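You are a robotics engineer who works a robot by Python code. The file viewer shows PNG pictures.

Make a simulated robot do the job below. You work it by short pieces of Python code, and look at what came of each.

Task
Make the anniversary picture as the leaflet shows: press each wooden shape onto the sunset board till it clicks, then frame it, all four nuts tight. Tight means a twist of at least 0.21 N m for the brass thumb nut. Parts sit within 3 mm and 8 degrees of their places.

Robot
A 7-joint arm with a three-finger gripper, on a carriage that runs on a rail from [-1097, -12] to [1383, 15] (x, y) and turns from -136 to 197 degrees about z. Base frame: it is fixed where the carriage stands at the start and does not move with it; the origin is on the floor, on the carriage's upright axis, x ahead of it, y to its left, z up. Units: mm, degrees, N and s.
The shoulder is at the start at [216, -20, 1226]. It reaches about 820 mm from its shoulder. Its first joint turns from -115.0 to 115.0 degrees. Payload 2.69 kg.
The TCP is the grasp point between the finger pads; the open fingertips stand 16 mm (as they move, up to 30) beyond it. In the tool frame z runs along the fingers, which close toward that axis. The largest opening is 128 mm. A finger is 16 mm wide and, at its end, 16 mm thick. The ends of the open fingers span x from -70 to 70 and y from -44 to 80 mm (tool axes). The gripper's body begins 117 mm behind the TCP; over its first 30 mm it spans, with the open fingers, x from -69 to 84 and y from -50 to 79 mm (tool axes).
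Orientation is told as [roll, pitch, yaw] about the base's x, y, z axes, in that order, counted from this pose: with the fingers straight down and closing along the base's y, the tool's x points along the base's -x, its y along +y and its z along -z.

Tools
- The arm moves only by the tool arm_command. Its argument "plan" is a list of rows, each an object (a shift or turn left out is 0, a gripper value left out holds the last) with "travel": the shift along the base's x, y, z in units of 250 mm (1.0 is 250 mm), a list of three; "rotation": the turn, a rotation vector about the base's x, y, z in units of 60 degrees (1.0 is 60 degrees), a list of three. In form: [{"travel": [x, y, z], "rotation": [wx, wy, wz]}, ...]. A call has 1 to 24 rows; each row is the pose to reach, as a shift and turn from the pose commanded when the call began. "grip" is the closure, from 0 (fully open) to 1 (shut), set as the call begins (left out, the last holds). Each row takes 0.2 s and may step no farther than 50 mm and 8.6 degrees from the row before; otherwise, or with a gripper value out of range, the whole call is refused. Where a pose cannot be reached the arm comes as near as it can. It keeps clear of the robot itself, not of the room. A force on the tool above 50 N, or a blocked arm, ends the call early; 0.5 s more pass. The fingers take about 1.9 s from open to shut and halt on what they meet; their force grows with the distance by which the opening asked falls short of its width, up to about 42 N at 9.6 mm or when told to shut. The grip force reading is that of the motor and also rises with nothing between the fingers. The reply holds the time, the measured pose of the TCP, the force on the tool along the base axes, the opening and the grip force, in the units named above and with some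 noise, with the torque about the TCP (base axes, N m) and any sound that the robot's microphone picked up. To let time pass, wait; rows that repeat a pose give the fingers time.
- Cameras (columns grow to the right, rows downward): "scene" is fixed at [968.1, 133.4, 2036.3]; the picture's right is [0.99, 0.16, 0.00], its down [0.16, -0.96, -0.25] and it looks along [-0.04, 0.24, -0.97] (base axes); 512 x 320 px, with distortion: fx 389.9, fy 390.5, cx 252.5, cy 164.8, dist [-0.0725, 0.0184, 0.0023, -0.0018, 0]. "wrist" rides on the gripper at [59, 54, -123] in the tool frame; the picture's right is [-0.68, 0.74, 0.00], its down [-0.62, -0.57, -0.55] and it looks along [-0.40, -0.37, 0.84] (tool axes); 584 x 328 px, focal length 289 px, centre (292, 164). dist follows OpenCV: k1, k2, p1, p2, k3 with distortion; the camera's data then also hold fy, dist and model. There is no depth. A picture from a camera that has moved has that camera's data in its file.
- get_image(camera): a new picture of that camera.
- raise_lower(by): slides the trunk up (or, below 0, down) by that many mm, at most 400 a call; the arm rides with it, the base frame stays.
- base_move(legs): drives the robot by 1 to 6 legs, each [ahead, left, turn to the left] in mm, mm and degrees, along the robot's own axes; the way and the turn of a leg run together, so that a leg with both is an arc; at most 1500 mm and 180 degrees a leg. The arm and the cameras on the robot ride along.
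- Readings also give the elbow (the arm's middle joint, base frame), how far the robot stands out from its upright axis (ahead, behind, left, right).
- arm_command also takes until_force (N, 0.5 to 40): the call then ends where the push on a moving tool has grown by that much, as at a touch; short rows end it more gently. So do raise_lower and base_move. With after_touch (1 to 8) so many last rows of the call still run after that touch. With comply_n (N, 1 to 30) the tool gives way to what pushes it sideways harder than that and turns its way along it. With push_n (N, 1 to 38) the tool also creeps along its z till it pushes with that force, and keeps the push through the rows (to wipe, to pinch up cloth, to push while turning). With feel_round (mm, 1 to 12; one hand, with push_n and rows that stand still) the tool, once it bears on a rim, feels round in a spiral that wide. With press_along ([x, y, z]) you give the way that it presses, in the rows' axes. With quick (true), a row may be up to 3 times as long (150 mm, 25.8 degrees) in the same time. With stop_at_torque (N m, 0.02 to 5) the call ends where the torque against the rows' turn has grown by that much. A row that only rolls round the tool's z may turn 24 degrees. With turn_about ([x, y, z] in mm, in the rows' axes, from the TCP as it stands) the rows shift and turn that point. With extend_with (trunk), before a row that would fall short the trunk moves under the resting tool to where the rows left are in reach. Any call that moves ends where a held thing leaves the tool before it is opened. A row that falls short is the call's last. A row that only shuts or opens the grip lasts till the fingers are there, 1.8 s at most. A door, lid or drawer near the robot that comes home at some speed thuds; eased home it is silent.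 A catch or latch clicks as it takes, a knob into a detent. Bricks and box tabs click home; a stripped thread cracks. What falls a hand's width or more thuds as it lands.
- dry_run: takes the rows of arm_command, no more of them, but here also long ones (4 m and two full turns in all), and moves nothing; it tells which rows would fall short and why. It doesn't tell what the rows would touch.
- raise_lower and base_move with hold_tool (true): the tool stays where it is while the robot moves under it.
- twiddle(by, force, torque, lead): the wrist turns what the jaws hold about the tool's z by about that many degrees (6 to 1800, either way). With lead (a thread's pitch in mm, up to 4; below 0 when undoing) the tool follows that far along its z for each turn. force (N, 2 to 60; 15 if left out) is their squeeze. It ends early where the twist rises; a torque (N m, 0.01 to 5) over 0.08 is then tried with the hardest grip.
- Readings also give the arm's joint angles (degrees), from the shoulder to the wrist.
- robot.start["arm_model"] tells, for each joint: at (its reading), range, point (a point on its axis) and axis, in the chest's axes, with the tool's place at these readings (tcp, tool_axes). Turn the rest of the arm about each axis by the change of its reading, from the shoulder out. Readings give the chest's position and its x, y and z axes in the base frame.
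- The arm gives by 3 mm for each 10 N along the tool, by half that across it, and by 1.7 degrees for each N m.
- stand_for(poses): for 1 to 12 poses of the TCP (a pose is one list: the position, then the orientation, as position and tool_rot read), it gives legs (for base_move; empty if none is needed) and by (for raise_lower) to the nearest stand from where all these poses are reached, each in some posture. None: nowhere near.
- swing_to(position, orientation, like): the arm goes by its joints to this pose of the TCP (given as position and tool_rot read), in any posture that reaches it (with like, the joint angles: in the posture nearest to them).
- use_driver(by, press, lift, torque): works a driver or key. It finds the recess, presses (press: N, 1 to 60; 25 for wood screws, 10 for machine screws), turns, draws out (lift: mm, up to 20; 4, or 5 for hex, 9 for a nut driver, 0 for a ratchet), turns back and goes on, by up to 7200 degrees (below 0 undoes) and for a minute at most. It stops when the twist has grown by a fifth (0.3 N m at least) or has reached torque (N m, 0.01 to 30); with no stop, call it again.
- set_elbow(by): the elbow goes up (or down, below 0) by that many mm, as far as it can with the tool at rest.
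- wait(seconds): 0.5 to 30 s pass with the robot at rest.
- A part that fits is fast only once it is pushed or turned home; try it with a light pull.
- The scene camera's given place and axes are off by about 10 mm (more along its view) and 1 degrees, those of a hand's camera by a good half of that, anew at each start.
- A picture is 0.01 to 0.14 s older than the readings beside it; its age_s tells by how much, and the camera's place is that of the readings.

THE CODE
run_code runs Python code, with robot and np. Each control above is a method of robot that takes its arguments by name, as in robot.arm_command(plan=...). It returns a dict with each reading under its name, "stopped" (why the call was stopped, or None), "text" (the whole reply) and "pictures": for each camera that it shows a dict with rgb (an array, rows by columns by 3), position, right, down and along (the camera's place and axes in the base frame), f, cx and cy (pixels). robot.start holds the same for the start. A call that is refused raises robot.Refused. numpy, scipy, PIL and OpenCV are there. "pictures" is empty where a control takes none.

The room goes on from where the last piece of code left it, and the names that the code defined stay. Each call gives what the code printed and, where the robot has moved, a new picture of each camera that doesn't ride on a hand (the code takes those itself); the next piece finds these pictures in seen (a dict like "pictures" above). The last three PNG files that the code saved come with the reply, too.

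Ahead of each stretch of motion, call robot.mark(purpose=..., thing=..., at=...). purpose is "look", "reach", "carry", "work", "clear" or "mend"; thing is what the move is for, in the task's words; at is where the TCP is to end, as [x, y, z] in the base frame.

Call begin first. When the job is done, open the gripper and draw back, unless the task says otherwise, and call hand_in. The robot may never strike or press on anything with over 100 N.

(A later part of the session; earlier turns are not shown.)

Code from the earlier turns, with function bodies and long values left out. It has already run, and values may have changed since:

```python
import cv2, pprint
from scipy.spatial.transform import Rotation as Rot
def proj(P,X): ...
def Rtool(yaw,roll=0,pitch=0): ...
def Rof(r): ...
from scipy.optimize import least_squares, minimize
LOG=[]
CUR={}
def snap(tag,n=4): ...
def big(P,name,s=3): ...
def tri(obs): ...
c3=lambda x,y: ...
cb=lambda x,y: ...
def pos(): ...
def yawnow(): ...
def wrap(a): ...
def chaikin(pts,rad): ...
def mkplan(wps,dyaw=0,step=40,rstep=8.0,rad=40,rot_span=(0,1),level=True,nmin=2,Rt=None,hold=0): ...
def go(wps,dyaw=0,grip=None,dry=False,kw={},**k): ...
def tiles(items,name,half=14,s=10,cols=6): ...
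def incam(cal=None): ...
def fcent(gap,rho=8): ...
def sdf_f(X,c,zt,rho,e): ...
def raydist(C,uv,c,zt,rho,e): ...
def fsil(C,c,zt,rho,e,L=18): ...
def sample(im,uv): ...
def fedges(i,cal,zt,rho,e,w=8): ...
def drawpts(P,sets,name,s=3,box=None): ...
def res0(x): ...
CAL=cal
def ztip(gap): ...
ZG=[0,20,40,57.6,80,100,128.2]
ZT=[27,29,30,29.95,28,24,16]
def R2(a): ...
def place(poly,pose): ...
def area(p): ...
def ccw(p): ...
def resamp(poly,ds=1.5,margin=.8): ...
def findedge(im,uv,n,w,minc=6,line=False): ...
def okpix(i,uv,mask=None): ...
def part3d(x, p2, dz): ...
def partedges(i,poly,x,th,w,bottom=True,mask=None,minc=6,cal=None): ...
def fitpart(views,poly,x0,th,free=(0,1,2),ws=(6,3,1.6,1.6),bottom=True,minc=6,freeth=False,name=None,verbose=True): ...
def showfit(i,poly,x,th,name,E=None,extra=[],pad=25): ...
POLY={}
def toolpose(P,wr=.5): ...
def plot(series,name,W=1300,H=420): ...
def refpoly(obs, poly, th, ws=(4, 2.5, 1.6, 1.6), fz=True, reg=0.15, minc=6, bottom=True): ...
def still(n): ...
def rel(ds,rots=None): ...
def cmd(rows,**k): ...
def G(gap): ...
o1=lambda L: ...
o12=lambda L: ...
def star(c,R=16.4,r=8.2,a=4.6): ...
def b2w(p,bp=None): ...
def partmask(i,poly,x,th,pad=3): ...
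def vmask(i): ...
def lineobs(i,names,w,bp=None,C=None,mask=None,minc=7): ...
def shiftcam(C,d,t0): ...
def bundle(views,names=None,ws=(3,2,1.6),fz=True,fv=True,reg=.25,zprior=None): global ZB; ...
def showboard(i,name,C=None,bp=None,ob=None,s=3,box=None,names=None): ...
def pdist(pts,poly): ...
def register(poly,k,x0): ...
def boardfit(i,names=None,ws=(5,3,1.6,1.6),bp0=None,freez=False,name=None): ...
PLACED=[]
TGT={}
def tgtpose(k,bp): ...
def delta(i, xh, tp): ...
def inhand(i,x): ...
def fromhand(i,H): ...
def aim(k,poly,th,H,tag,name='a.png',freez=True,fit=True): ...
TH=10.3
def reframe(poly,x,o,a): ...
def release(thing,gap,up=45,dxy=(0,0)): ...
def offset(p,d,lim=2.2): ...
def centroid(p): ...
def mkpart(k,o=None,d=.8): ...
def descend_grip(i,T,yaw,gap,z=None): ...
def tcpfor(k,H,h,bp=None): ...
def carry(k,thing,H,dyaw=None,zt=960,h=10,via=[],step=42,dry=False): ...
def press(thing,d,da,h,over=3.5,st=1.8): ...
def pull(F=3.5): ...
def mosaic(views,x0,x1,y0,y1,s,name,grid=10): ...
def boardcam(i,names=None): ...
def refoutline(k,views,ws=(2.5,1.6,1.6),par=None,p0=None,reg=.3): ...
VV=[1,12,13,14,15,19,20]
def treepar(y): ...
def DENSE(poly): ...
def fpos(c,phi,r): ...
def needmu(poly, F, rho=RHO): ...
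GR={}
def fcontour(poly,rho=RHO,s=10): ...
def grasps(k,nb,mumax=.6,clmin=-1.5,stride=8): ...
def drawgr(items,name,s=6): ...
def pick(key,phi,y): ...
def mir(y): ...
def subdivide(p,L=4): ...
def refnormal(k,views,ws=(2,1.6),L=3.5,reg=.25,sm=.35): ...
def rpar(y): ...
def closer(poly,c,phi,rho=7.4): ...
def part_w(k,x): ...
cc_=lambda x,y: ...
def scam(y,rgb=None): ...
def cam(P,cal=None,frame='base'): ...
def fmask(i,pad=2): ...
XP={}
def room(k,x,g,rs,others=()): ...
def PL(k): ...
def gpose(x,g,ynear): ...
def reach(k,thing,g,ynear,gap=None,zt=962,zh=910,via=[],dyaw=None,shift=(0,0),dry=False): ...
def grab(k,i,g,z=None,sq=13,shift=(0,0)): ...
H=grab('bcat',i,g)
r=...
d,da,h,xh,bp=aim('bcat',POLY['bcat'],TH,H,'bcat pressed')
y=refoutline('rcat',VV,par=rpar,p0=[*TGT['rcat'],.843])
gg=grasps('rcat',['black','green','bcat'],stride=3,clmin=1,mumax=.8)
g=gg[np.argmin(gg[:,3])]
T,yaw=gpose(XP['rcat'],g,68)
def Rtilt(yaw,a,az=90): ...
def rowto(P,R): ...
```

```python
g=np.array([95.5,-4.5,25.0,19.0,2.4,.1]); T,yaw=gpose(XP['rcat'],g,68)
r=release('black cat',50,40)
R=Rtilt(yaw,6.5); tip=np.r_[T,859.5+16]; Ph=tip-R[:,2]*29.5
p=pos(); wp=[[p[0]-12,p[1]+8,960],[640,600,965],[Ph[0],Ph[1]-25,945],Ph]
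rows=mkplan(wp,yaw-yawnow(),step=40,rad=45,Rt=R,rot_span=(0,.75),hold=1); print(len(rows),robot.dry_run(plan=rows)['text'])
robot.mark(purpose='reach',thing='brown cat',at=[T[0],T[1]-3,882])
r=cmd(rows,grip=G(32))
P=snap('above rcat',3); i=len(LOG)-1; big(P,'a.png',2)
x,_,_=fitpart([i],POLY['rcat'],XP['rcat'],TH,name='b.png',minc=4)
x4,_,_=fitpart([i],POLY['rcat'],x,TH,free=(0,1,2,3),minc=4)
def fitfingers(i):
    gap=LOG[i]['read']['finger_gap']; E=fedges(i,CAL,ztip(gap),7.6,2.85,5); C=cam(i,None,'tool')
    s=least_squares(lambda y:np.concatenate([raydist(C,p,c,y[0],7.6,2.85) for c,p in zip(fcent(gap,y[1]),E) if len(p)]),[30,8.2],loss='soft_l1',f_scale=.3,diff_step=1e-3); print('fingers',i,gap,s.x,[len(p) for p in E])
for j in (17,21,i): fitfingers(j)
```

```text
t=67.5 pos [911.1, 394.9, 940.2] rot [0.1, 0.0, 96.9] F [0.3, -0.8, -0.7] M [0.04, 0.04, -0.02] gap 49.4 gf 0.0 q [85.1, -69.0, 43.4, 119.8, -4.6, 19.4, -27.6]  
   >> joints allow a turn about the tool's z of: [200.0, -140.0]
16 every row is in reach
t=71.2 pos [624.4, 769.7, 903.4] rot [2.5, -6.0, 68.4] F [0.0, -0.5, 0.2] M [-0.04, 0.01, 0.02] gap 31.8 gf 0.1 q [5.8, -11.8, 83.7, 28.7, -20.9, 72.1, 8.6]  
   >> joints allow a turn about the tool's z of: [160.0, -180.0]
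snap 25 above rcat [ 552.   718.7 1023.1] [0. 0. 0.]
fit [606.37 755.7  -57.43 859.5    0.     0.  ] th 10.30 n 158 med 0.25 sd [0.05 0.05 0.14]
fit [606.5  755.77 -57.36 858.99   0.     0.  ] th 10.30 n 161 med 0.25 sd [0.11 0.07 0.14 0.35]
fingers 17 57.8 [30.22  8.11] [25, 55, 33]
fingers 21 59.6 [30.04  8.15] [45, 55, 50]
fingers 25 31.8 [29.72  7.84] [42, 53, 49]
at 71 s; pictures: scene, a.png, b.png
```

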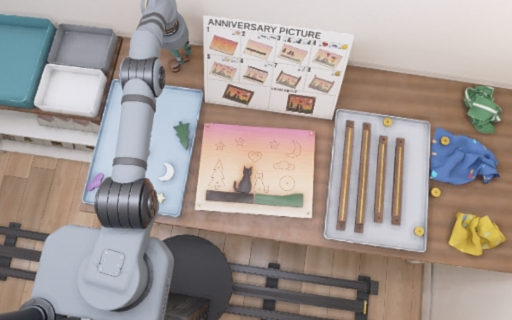

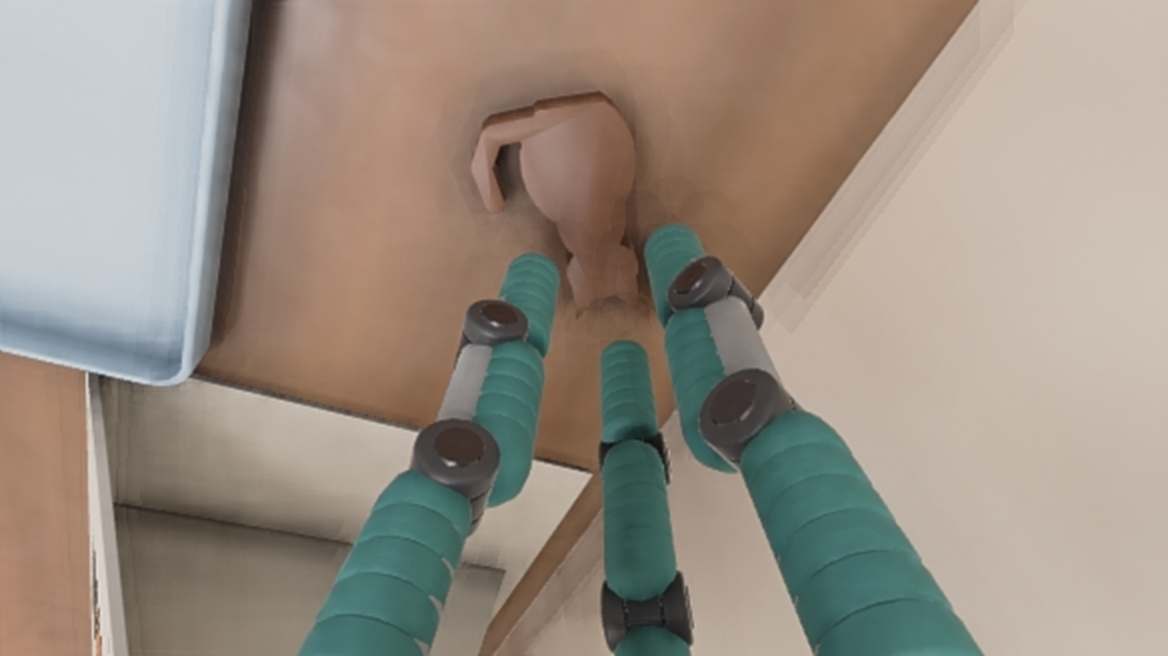

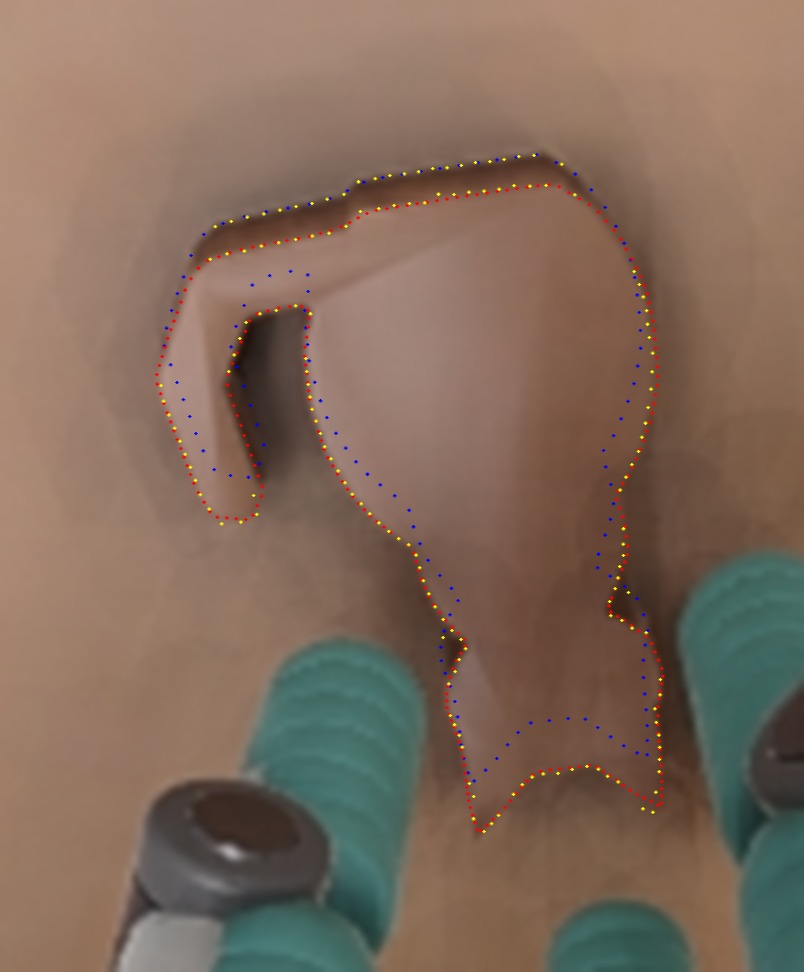

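```python
ZG[:]=[0,20,31.8,43,57.6,80,100,128.2]; ZT[:]=[28,29.2,29.7,30.1,30,28,24,16]
XP['rcat']=x; room('rcat',x,g,(21,24))
T,yaw=gpose(x,g,68); t,Rn=toolpose(LOG[i]); R=Rtilt(yaw,6.5)
d=(np.r_[T,854.2]-R[:,2]*29.7)-t; p=pos(); print(d)
r=cmd(mkplan([p+[d[0],d[1]-1.2,d[2]*.4],p+d],yaw-yawnow(),step=8,rad=4,Rt=R,rot_span=(0,.4)),until_force=8)
P=snap('round rcat',2); j=len(LOG)-1; big(P,'a.png',2)
x,_,_=fitpart([j],POLY['rcat'],x,TH,name='b.png',minc=4); t,Rn=toolpose(P)
F=np.array([t+Rn@np.r_[c,27] for c in fcent(CUR['finger_gap'],8)]); print(F,pdist(F[:,:2],place(POLY['rcat'],x))-8)
```

```text
r 21.0 gap 25.7 self [0.62 0.58 0.8 ] wall [-133.21 -128.51  -99.62] others []
r 24.0 gap 31.7 self [2.72 2.41 2.78] wall [-135.03 -129.66  -96.65] others []
[  0.75   0.11 -20.29]
t=72.6 pos [624.1, 769.6, 883.5] rot [2.2, -6.0, 67.9] F [-0.8, -0.3, 0.3] M [0.05, -0.04, 0.02] gap 31.8 gf 0.1 q [3.4, -8.6, 87.8, 24.8, -20.8, 71.8, 8.3]  
   >> joints allow a turn about the tool's z of: [170.0, -180.0]
snap 26 round rcat [ 551.   721.2 1002. ] [0. 0. 0.]
fit [605.99 755.97 -57.25 859.5    0.     0.  ] th 10.30 n 163 med 0.25 sd [0.05 0.05 0.13]
[[601.71 782.25 857.61]
 [642.7  787.99 858.34]
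 [627.22 749.84 854.  ]] [2.71 2.01 1.95]
at 73 s; pictures: scene, a.png, b.png
```

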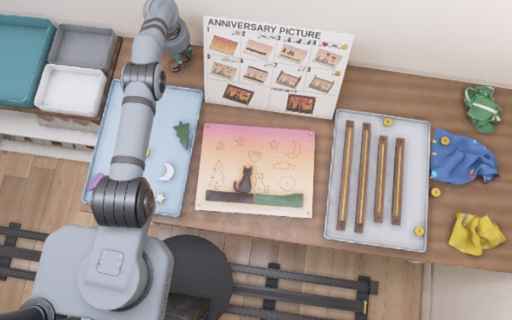

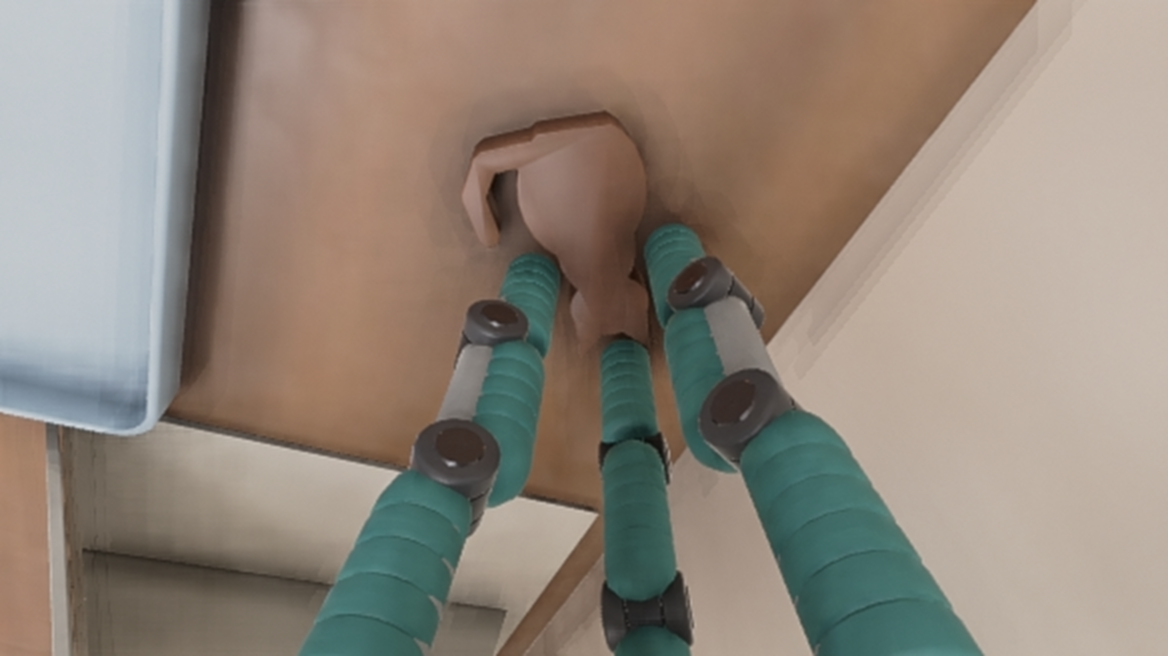

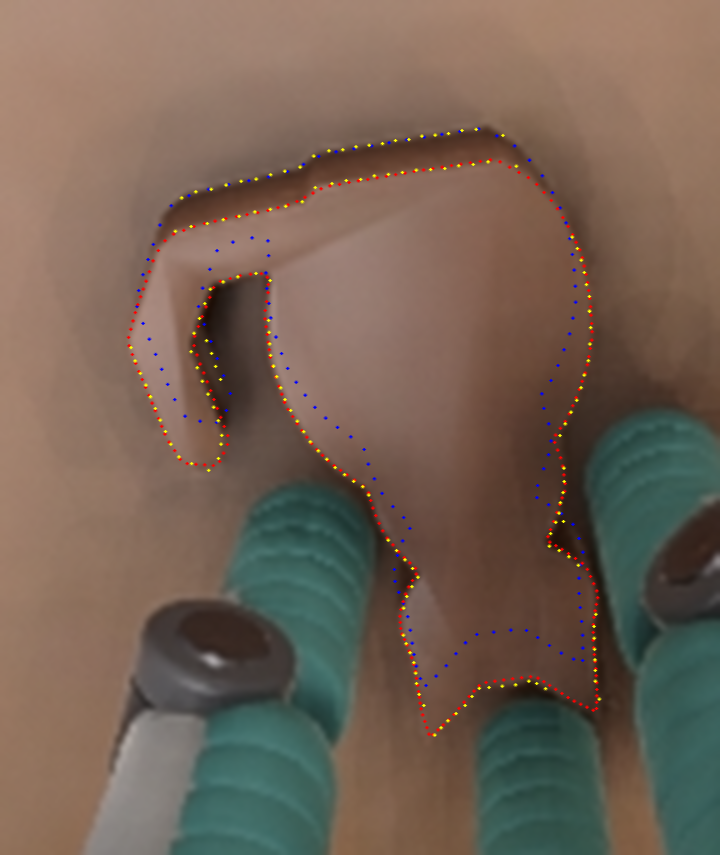

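```python
p=pos()
rows=mkplan([[p[0],735,881.2]],0,step=8,Rt=Rtool(68.3),rot_span=(.1,1)); print(len(rows),robot.dry_run(plan=rows)['text'])
robot.mark(purpose='reach',thing='brown cat (draw it within upright reach, then grip)',at=[p[0],735,881.2])
r=cmd(rows,grip=G(27.5))
P=snap('rcat drawn',2); j=len(LOG)-1; big(P,'a.png',2)
x0=x.copy(); x0[1]-=37.5
x,_,_=fitpart([j],POLY['rcat'],x0,TH,name='b.png',minc=4,ws=(8,6,4,2,1.6)); t,Rn=toolpose(P)
F=np.array([t+Rn@np.r_[c,27] for c in fcent(CUR['finger_gap'],8)]); print(F,pdist(F[:,:2],place(POLY['rcat'],x))-8)
```

```text
6 every row is in reach
t=74.3 pos [624.8, 736.9, 881.2] rot [0.0, -0.3, 68.3] F [-0.5, 0.1, 0.2] M [0.03, 0.0, -0.03] gap 27.7 gf 0.0 q [5.6, -11.4, 84.9, 31.4, -21.0, 74.8, 7.3]  
   >> joints allow a turn about the tool's z of: [170.0, -180.0]
snap 27 rcat drawn [ 552.   699.  1004.1] [0. 0. 0.]
fit [605.6  718.65 -54.26 859.5    0.     0.  ] th 10.30 n 83 med 0.64 sd [0.08 0.08 0.22]
[[604.24 744.73 854.03]
 [641.69 750.18 854.08]
 [627.69 715.02 853.89]] [0.83 3.3  1.69]
at 74 s; pictures: scene, a.png, b.png
```

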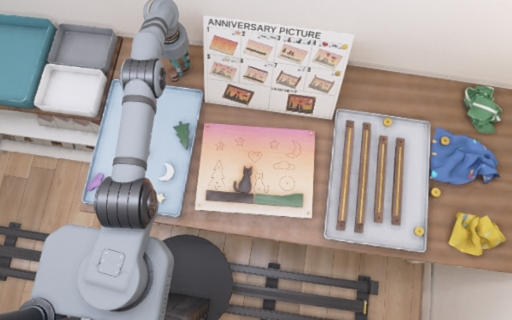

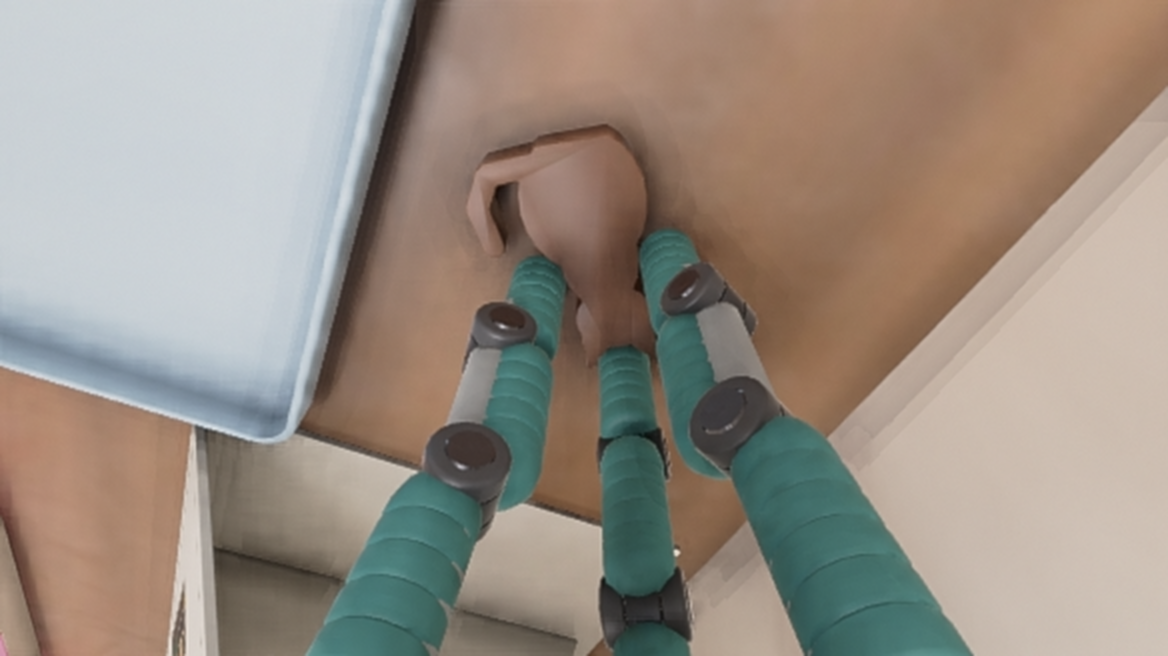

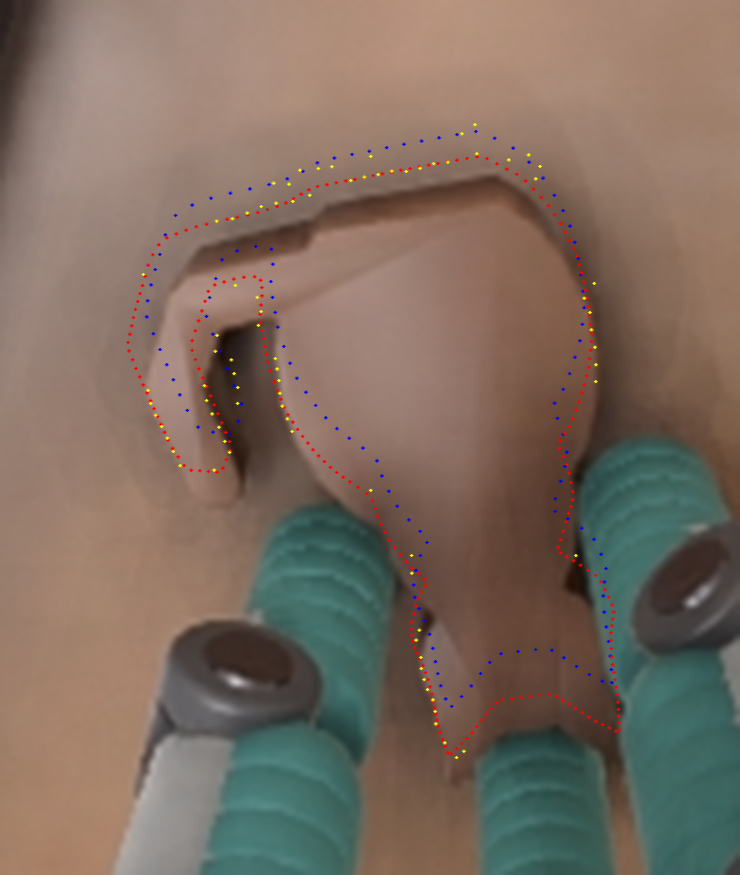

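```python
def coarse(i,poly,x0,rng=4,arng=6,astep=2):
    C=cam(i); m=fmask(i); im=cv2.GaussianBlur(C['rgb'].astype(np.float32),(0,0),1.0)
    gx=cv2.Sobel(im,cv2.CV_32F,1,0)/8; gy=cv2.Sobel(im,cv2.CV_32F,0,1)/8
    p,n,_=resamp(poly,2,.5); best=[]
    x0=np.array(list(x0)+[0]*(6-len(x0)),float)
    for da in np.arange(-arng,arng+.1,astep):
        x=x0+[0,0,da,0,0,0]; X=part3d(x,p,0); N=part3d(x,p+n,0)-X; fac=((C['position']-X)*N).sum(1)>0
        Xa=np.vstack([X,part3d(x,p[fac],TH)]); Ta=np.vstack([np.cross([0,0,1],N),np.cross([0,0,1],N[fac])])
        tg=proj(C,Xa+Ta)-proj(C,Xa); nn=np.c_[tg[:,1],-tg[:,0]]; nn/=np.linalg.norm(nn,axis=1,keepdims=True)
        for dx in np.arange(-rng,rng+.1,.7):
            for dy in np.arange(-rng,rng+.1,.7):
                uv=proj(C,Xa+[dx,dy,0]); u=np.clip(np.round(uv).astype(int),0,[583,327])
                gv=np.linalg.norm(gx[u[:,1],u[:,0]]*nn[:,:1]+gy[u[:,1],u[:,0]]*nn[:,1:],axis=1); ok=~m[u[:,1],u[:,0]]
                best.append((np.sqrt(np.minimum(gv[ok],20)).sum()/max(ok.sum(),1),dx,dy,da))
    b=max(best); return x0+[b[1],b[2],b[3],0,0,0]
def fitc(i,poly,x0,name='b.png',rng=4,arng=6,minc=5,**k):
    return fitpart([i],poly,coarse(i,poly,x0,rng,arng),TH,ws=(2.5,1.6,1.6),name=name,minc=minc,**k)[0]
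x=fitc(j,POLY['rcat'],[607,721,-57,859.5],name=None); print(pdist(F[:,:2],place(POLY['rcat'],x))-8)
r=cmd(still(1),grip=G(9))
P=snap('rcat gripped',3); j=len(LOG)-1
x=fitc(j,POLY['rcat'],x); H=inhand(j,x); t,Rn=toolpose(P)
F=np.array([t+Rn@np.r_[c,27] for c in fcent(CUR['finger_gap'],8)]); print(H[0],pdist(F[:,:2],place(POLY['rcat'],x)))
Fl=(F[:,:2]-x[:2])@R2(x[2]); print(Fl,'clear of black cat',pdist(place(Fl,TGT['rcat']),place(POLY['bcat'],TGT['bcat']))-8)
```

```text
fit [609.13 721.55 -54.52 859.5    0.     0.  ] th 10.30 n 130 med 0.22 sd [0.05 0.05 0.14]
[-0.08  0.12  0.68]
t=75.2 pos [624.9, 736.8, 881.2] rot [0.0, -0.3, 68.3] F [0.0, 1.0, 0.7] M [0.0, 0.03, 0.0] gap 22.6 gf 41.8 q [5.5, -11.3, 84.9, 31.3, -21.1, 74.8, 7.3]  
   >> mean force: [0.2, -0.06, -0.07]
   >> joints allow a turn about the tool's z of: [170.0, -180.0]
snap 28 rcat gripped [ 552.1  699.  1004.1] [0. 0. 0.]
fit [606.18 719.21 -56.4  859.5    0.     0.  ] th 10.30 n 119 med 0.21 sd [0.05 0.05 0.18]
[22.95 10.75 21.4 ] [7.54 7.96 7.75]
[[-20.11  14.03]
 [ -5.82  44.25]
 [ 13.2   16.76]] clear of black cat [ 2.18 14.32 35.  ]
at 75 s; pictures: scene, b.png
```

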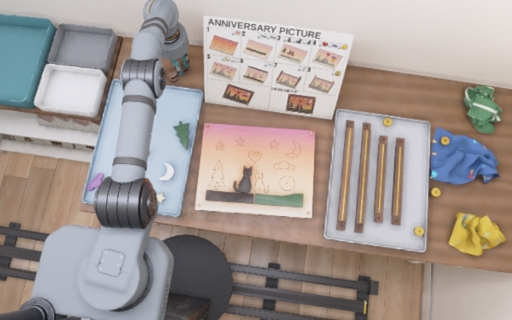

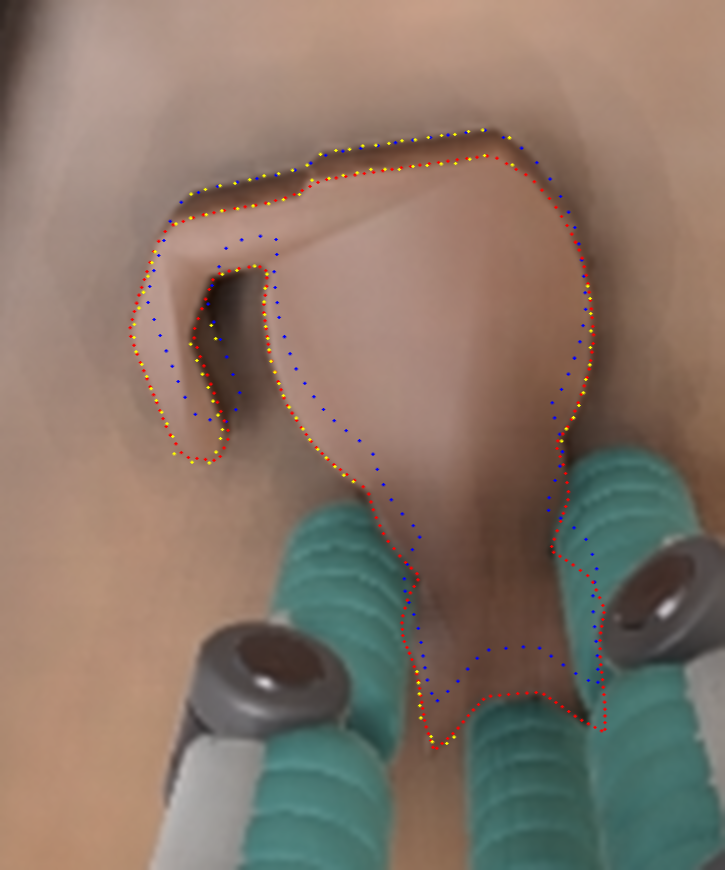

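```python
T,yaw=tcpfor('rcat',H,13); p=pos(); print(T,yaw)
wp=[[p[0],p[1]-2,915],[635,640,960],[690,520,960],[T[0],T[1],960],T]
rows=mkplan(wp,wrap(yaw-yawnow()),step=42,rad=45,rot_span=(.1,.93),hold=1); print(len(rows),robot.dry_run(plan=rows)['text'])
robot.mark(purpose='carry',thing='brown cat',at=[T[0],T[1],T[2]-13])
r=cmd(rows)
d,da,h,xh,bp=aim('rcat',POLY['rcat'],TH,H,'hover rcat')
showfit(len(LOG)-1,POLY['rcat'],xh,TH,'b.png')
```

```text
[941.39 403.86 911.2 ] 129.4260766710595
17 every row is in reach
t=79.1 pos [940.3, 402.7, 912.0] rot [0.3, 0.3, 129.1] F [-0.1, 0.0, 0.2] M [0.01, -0.02, 0.0] gap 22.6 gf 42.2 q [79.6, -57.9, 48.5, 117.5, -4.6, 16.7, -64.1]  
   >> joints allow a turn about the tool's z of: [240.0, -110.0]
snap 29 hover rcat [ 937.4  321.7 1035.6] [0. 0. 0.]
fit [946.57 377.5    4.59 890.5   -0.65  -0.18] th 10.30 n 116 med 0.17 sd [0.05 0.05 0.15]
board [-1.21 -0.4  -0.17] dz -0.66 n 370 med 0.13 sd [0.04 0.04 0.02 0.05]
AIM d [-0.25  1.35] da -0.02 height 13.04 tilt [-0.65 -0.18]
at 79 s; pictures: scene, a.png, b.png
```

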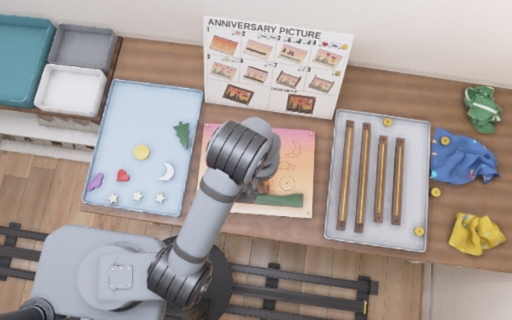

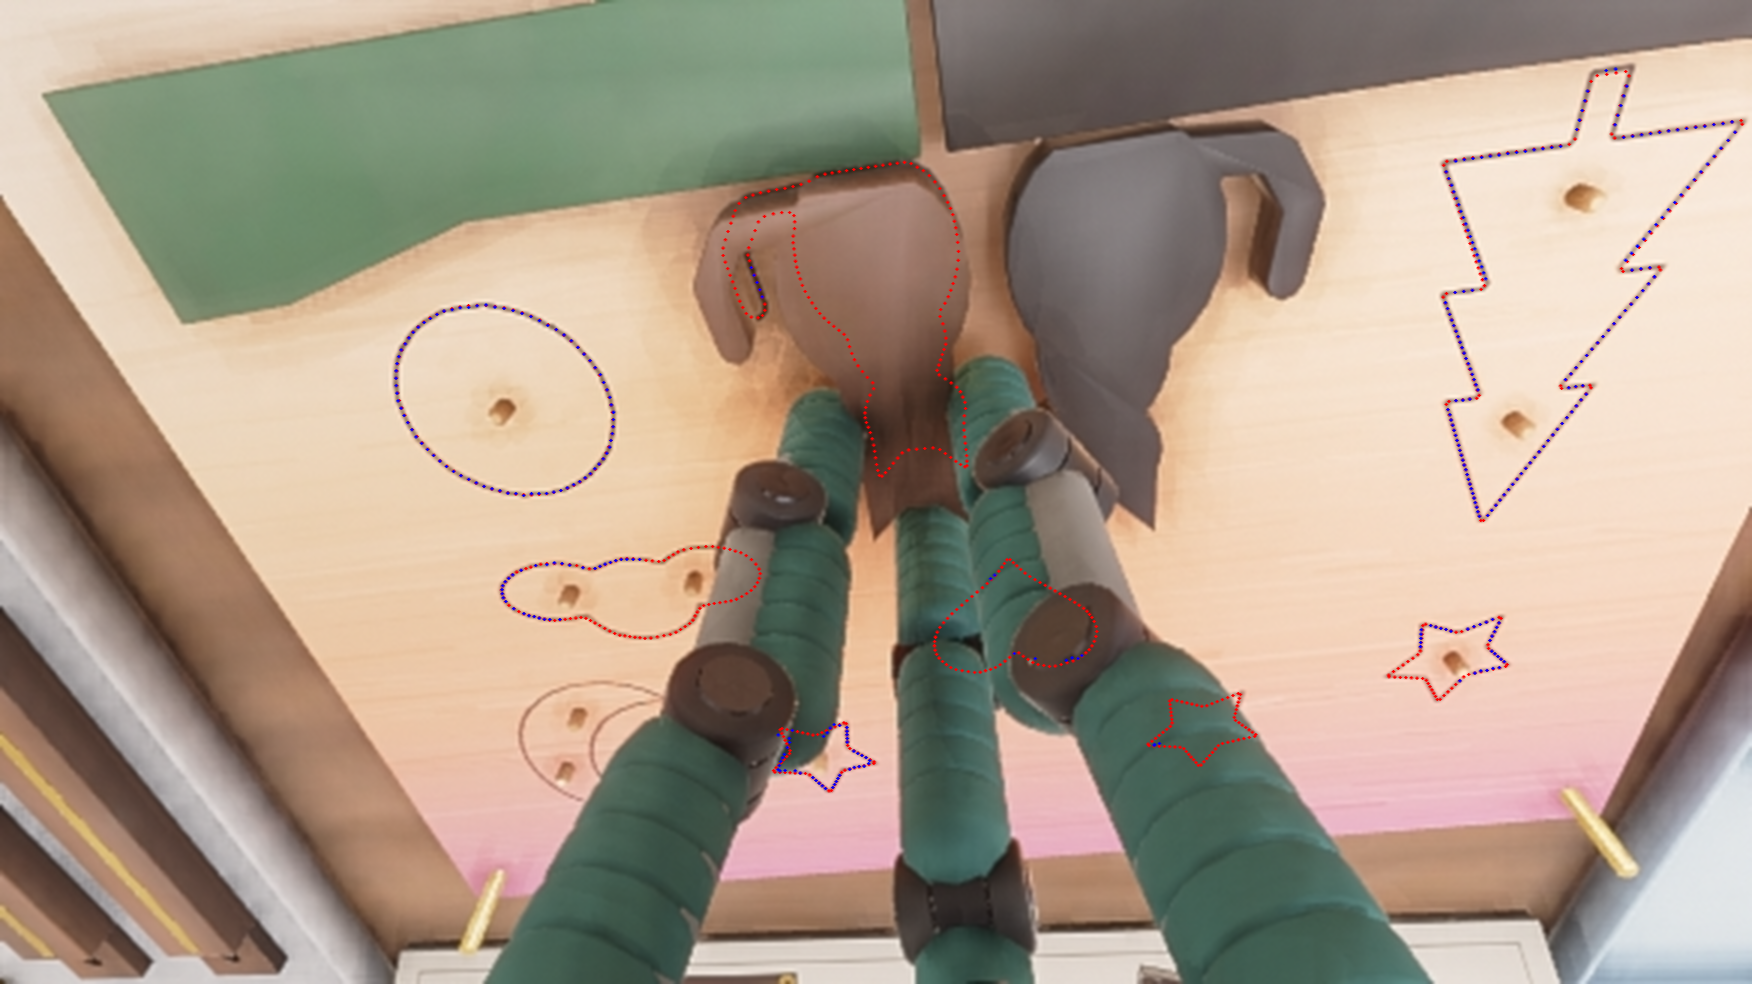

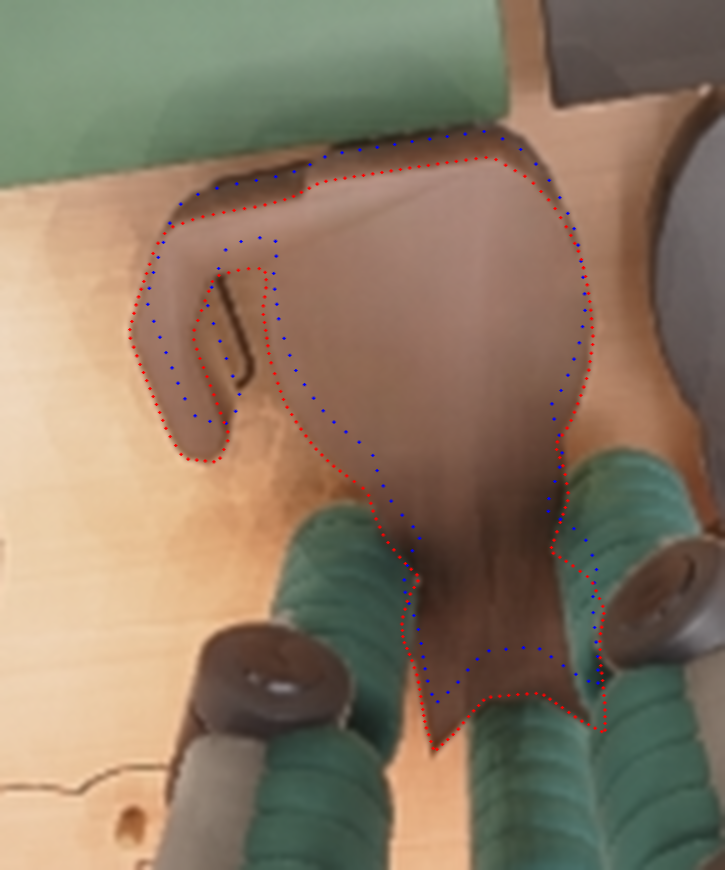

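```python
def press(thing,d,da,h,over=3.5,st=1.8,tilt=(0,0)):
    p=pos(); robot.mark(purpose='work',thing=thing+' (press till it clicks)',at=[p[0]+d[0],p[1]+d[1],p[2]-h])
    w=-.7*np.array(tilt); d=np.array(d)-np.radians([-31*w[1],31*w[0]])
    z1=max(h-7,0.5); zs=[-z1*.3,-z1*.65,-z1]+list(np.linspace(-z1,-(h+over),int(np.ceil((h+over-z1)/st))+1)[1:]); zs+=[zs[-1]]
    f=[.8]+[1]*(len(zs)-1)
    return cmd(rel([[d[0]*a,d[1]*a,z] for z,a in zip(zs,f)],[[w[0]*a,w[1]*a,da*a] for a in f]))
r=press('brown cat',d,da,h,tilt=xh[4:])
if 'snap' in r['text']: r=pull(4)
d,da,h,xh,bp=aim('rcat',POLY['rcat'],TH,H,'rcat pressed')
showfit(len(LOG)-1,POLY['rcat'],xh,TH,'b.png')
```

```text
t=81.1 pos [939.6, 404.0, 898.0] rot [0.0, -0.3, 129.2] F [0.0, 0.0, 5.2] M [0.02, 0.0, -0.01] gap 22.6 gf 41.4 q [79.8, -58.1, 51.1, 116.8, -2.7, 14.0, -64.6]  
   >> joints allow a turn about the tool's z of: [360.0, -110.0]
   >> heard: snap
t=82.0 pos [939.6, 403.9, 898.0] rot [0.0, -0.3, 129.2] F [0.0, 0.2, 0.6] M [0.08, -0.01, 0.01] gap 22.6 gf 41.8 q [79.9, -58.2, 51.0, 116.9, -2.6, 13.9, -64.6]  
   >> mean force: [-0.32, -0.22, -0.43]
   >> joints allow a turn about the tool's z of: [360.0, -110.0]
snap 30 rcat pressed [ 937.1  323.  1022.2] [0. 0. 0.]
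fit [945.91 379.8    4.7  876.97   0.01  -0.03] th 10.30 n 119 med 0.25 sd [0.06 0.06 0.2 ]
board [-1.85  0.16 -0.14] dz -0.99 n 352 med 0.11 sd [0.03 0.04 0.02 0.04]
AIM d [-0.18 -0.37] da -0.10 height -0.82 tilt [ 0.01 -0.03]
at 82 s; pictures: scene, a.png, b.png
```

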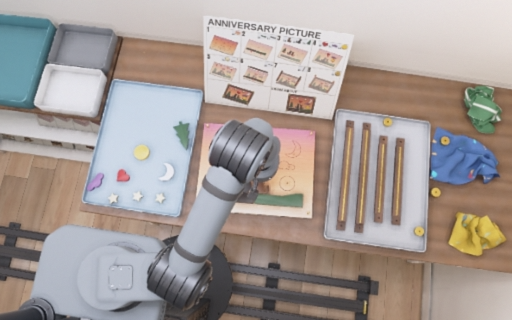

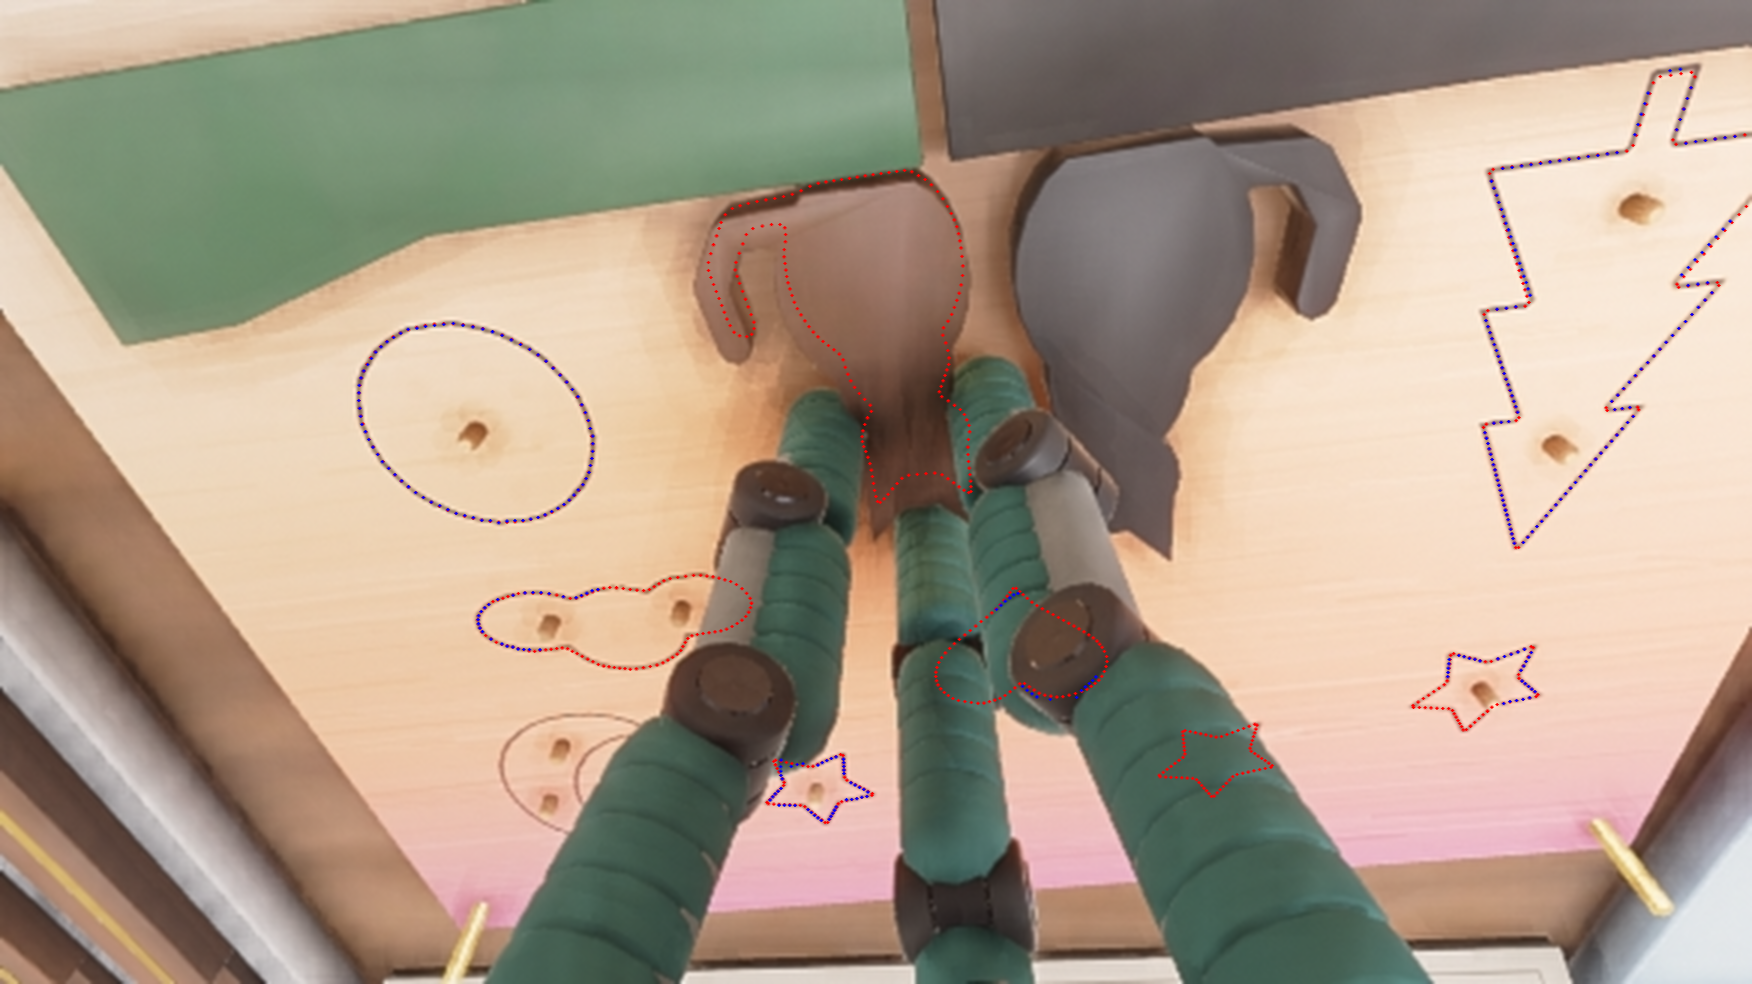

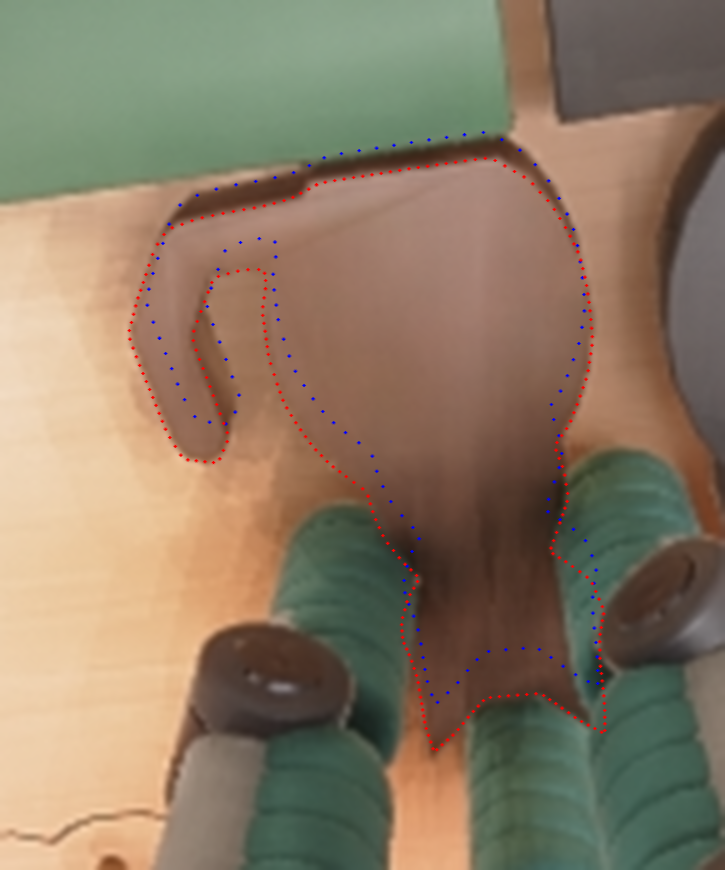

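```python
r=cmd(rel([[0,0,z] for z in (.7,1.3,1.3,1.3)]))
def pull(F=4):
    up=(CUR['contact_force'][2]+F)*.31+.7
    return cmd(rel([[0,0,z] for z in (up*.5,up,up,up)]))
g=GR['t']; 
print(XP['tree'])
for key in ((74.14,-2.6),(105.7,1.7),(77.67,25.65),(102.4,26.7)):
    gg=pick('t',*key); print(gg); room('tree',XP['tree'],gg,(gg[3],gg[3]+4,gg[3]+7))
```

```text
t=82.9 pos [939.6, 403.9, 898.0] rot [0.1, -0.3, 129.2] F [-0.7, 0.5, -3.0] M [0.1, 0.04, -0.02] gap 22.6 gf 41.5 q [79.9, -58.2, 51.0, 116.9, -2.5, 13.9, -64.7]  
   >> mean force: [0.04, -0.28, -3.7]
   >> joints allow a turn about the tool's z of: [360.0, -110.0]
[676.57 506.96 203.36 864.3    0.     0.  ]
[74.14  9.28 -2.62 36.55  7.69  0.02]
r 36.6 gap 56.8 self [-0.18 -0.05 -0.02] wall [35.35 10.62 73.46] others []
r 40.6 gap 64.8 self [2.37 2.95 2.5 ] wall [34.86  7.43 77.14] others []
r 43.6 gap 70.8 self [4.28 5.21 4.89] wall [34.49  5.04 79.9 ] others []
[105.73  -6.99   1.69  37.49  12.3    0.1 ]
r 37.5 gap 58.7 self [ 0.09 -0.04 -0.06] wall [-0.25  9.46 60.21] others []
r 41.5 gap 66.7 self [2.64 1.25 3.92] wall [-2.74  8.   64.16] others []
r 44.5 gap 72.7 self [4.55 2.91 6.92] wall [-4.61  6.91 67.13] others []
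[77.67  3.95 25.65 28.66 25.95  0.02]
r 28.7 gap 41.0 self [-0.11 -0.02 -0.06] wall [18.66  2.13 50.93] others []
r 32.7 gap 49.0 self [2.25 3.96 1.35] wall [17.93 -0.91 54.71] others []
r 35.7 gap 55.0 self [4.01 6.95 2.41] wall [17.38 -3.19 57.53] others []
[102.44  -3.5   26.7   28.67  34.57   0.1 ]
r 28.7 gap 41.0 self [ 0.12 -0.05 -0.03] wall [ 0.06  4.66 45.19] others []
r 32.7 gap 49.0 self [2.49 1.34 3.97] wall [-2.25  2.99 49.17] others []
r 35.7 gap 55.0 self [4.27 2.39 6.97] wall [-3.98  1.74 52.16] others []
at 83 s; pictures: scene
```

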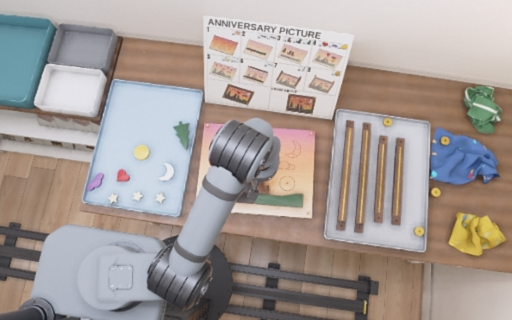

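```python
PLACED.append('rcat')
for j in (29,30): boardcam(j,['sun','heart','cloud','star1','star3','tree']); VV.append(j)
def treepar2(y):
    h=np.array([(y[3],-y[4]),(y[5],-y[4]),(y[6],-y[7]),(y[8],-y[7]),(y[9],-y[10]),(y[11],-y[10]),(y[11],-y[12])])
    return ccw(np.vstack([[0,0],h,(h*[-1,1])[::-1]])@R2(y[2]).T+y[:2])
refoutline('tree',VV,par=treepar2,p0=[810.07,439.8,4.55,14.9,33.95,7.85,20.6,58.9,12.4,25.8,85.1,3.1,96.5]); mkpart('tree')
XP['tree'],_,_=fitpart([2,17,21],POLY['tree'],XP['tree'],TH,ws=(3,1.6,1.6))
gg=grasps('tree',['black','bcat'],stride=4,mumax=.3); gg=gg[(np.abs(gg[:,0]-74)<3)&(gg[:,2]<8)]; print(gg[np.argsort(gg[:,2])])
g=gg[np.argmin(np.abs(gg[:,2]+1.5))]; print(g); room('tree',XP['tree'],g,(g[3],g[3]+6))
r=release('brown cat',26.6,40)
i=reach('tree','tree',g,67,gap=69,zt=950)
```

```text
board [-1.21 -0.4  -0.17] dz -0.66 n 361 med 0.12 sd [0.04 0.04 0.02 0.05]
board [-1.85  0.16 -0.14] dz -0.99 n 352 med 0.11 sd [0.03 0.04 0.02 0.04]
tree n 858 med 0.06 [810.04 439.87   4.6   14.88  34.02   7.74  20.64  59.05  11.72  25.72  85.07   3.25  97.09]
fit [676.45 506.68 203.4  864.3    0.     0.  ] th 10.30 n 570 med 0.25 sd [0.04 0.04 0.07]
[[73.95  9.37 -3.04 35.5   9.14  0.02]
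 [74.09  7.96 -0.93 36.44  9.96  0.3 ]
 [74.02  7.32  0.29 36.69 10.54  0.1 ]
 [73.93  6.74  1.44 36.71 11.23  0.1 ]
 [73.92  6.22  2.57 36.47 12.07  0.2 ]
 [73.7   5.89  3.58 36.21 12.81  0.3 ]]
[74.09  7.96 -0.93 36.44  9.96  0.3 ]
r 36.4 gap 56.6 self [-0.72 -0.64 -0.67] wall [33.61  8.95 71.6 ] others []
r 42.4 gap 68.6 self [3.11 4.96 2.47] wall [32.88  4.16 77.12] others []
t=84.2 pos [940.4, 403.7, 939.6] rot [0.0, -0.3, 129.2] F [0.6, 0.1, -0.7] M [-0.01, 0.0, -0.02] gap 27.1 gf 0.1 q [79.2, -57.3, 43.1, 119.1, -4.5, 20.5, -66.3]  
   >> joints allow a turn about the tool's z of: [240.0, -100.0]
to [668.77 504.37] 67.48756641557964 -61.71243358442035 11 every row is in reach
t=86.6 pos [668.5, 503.8, 911.2] rot [0.1, 0.1, 67.4] F [0.6, -0.2, 0.0] M [0.02, 0.01, 0.03] gap 69.0 gf 0.1 q [51.0, -70.2, 51.3, 108.7, -5.8, 23.1, 36.6]  
   >> joints allow a turn about the tool's z of: [130.0, -210.0]
snap 31 above tree [ 595.8  469.  1034.4] [0. 0. 0.]
fit [677.92 506.67 203.17 864.3    0.     0.  ] th 10.30 n 181 med 0.11 sd [0.05 0.05 0.09]
at 87 s; pictures: scene, b.png, a.png
```

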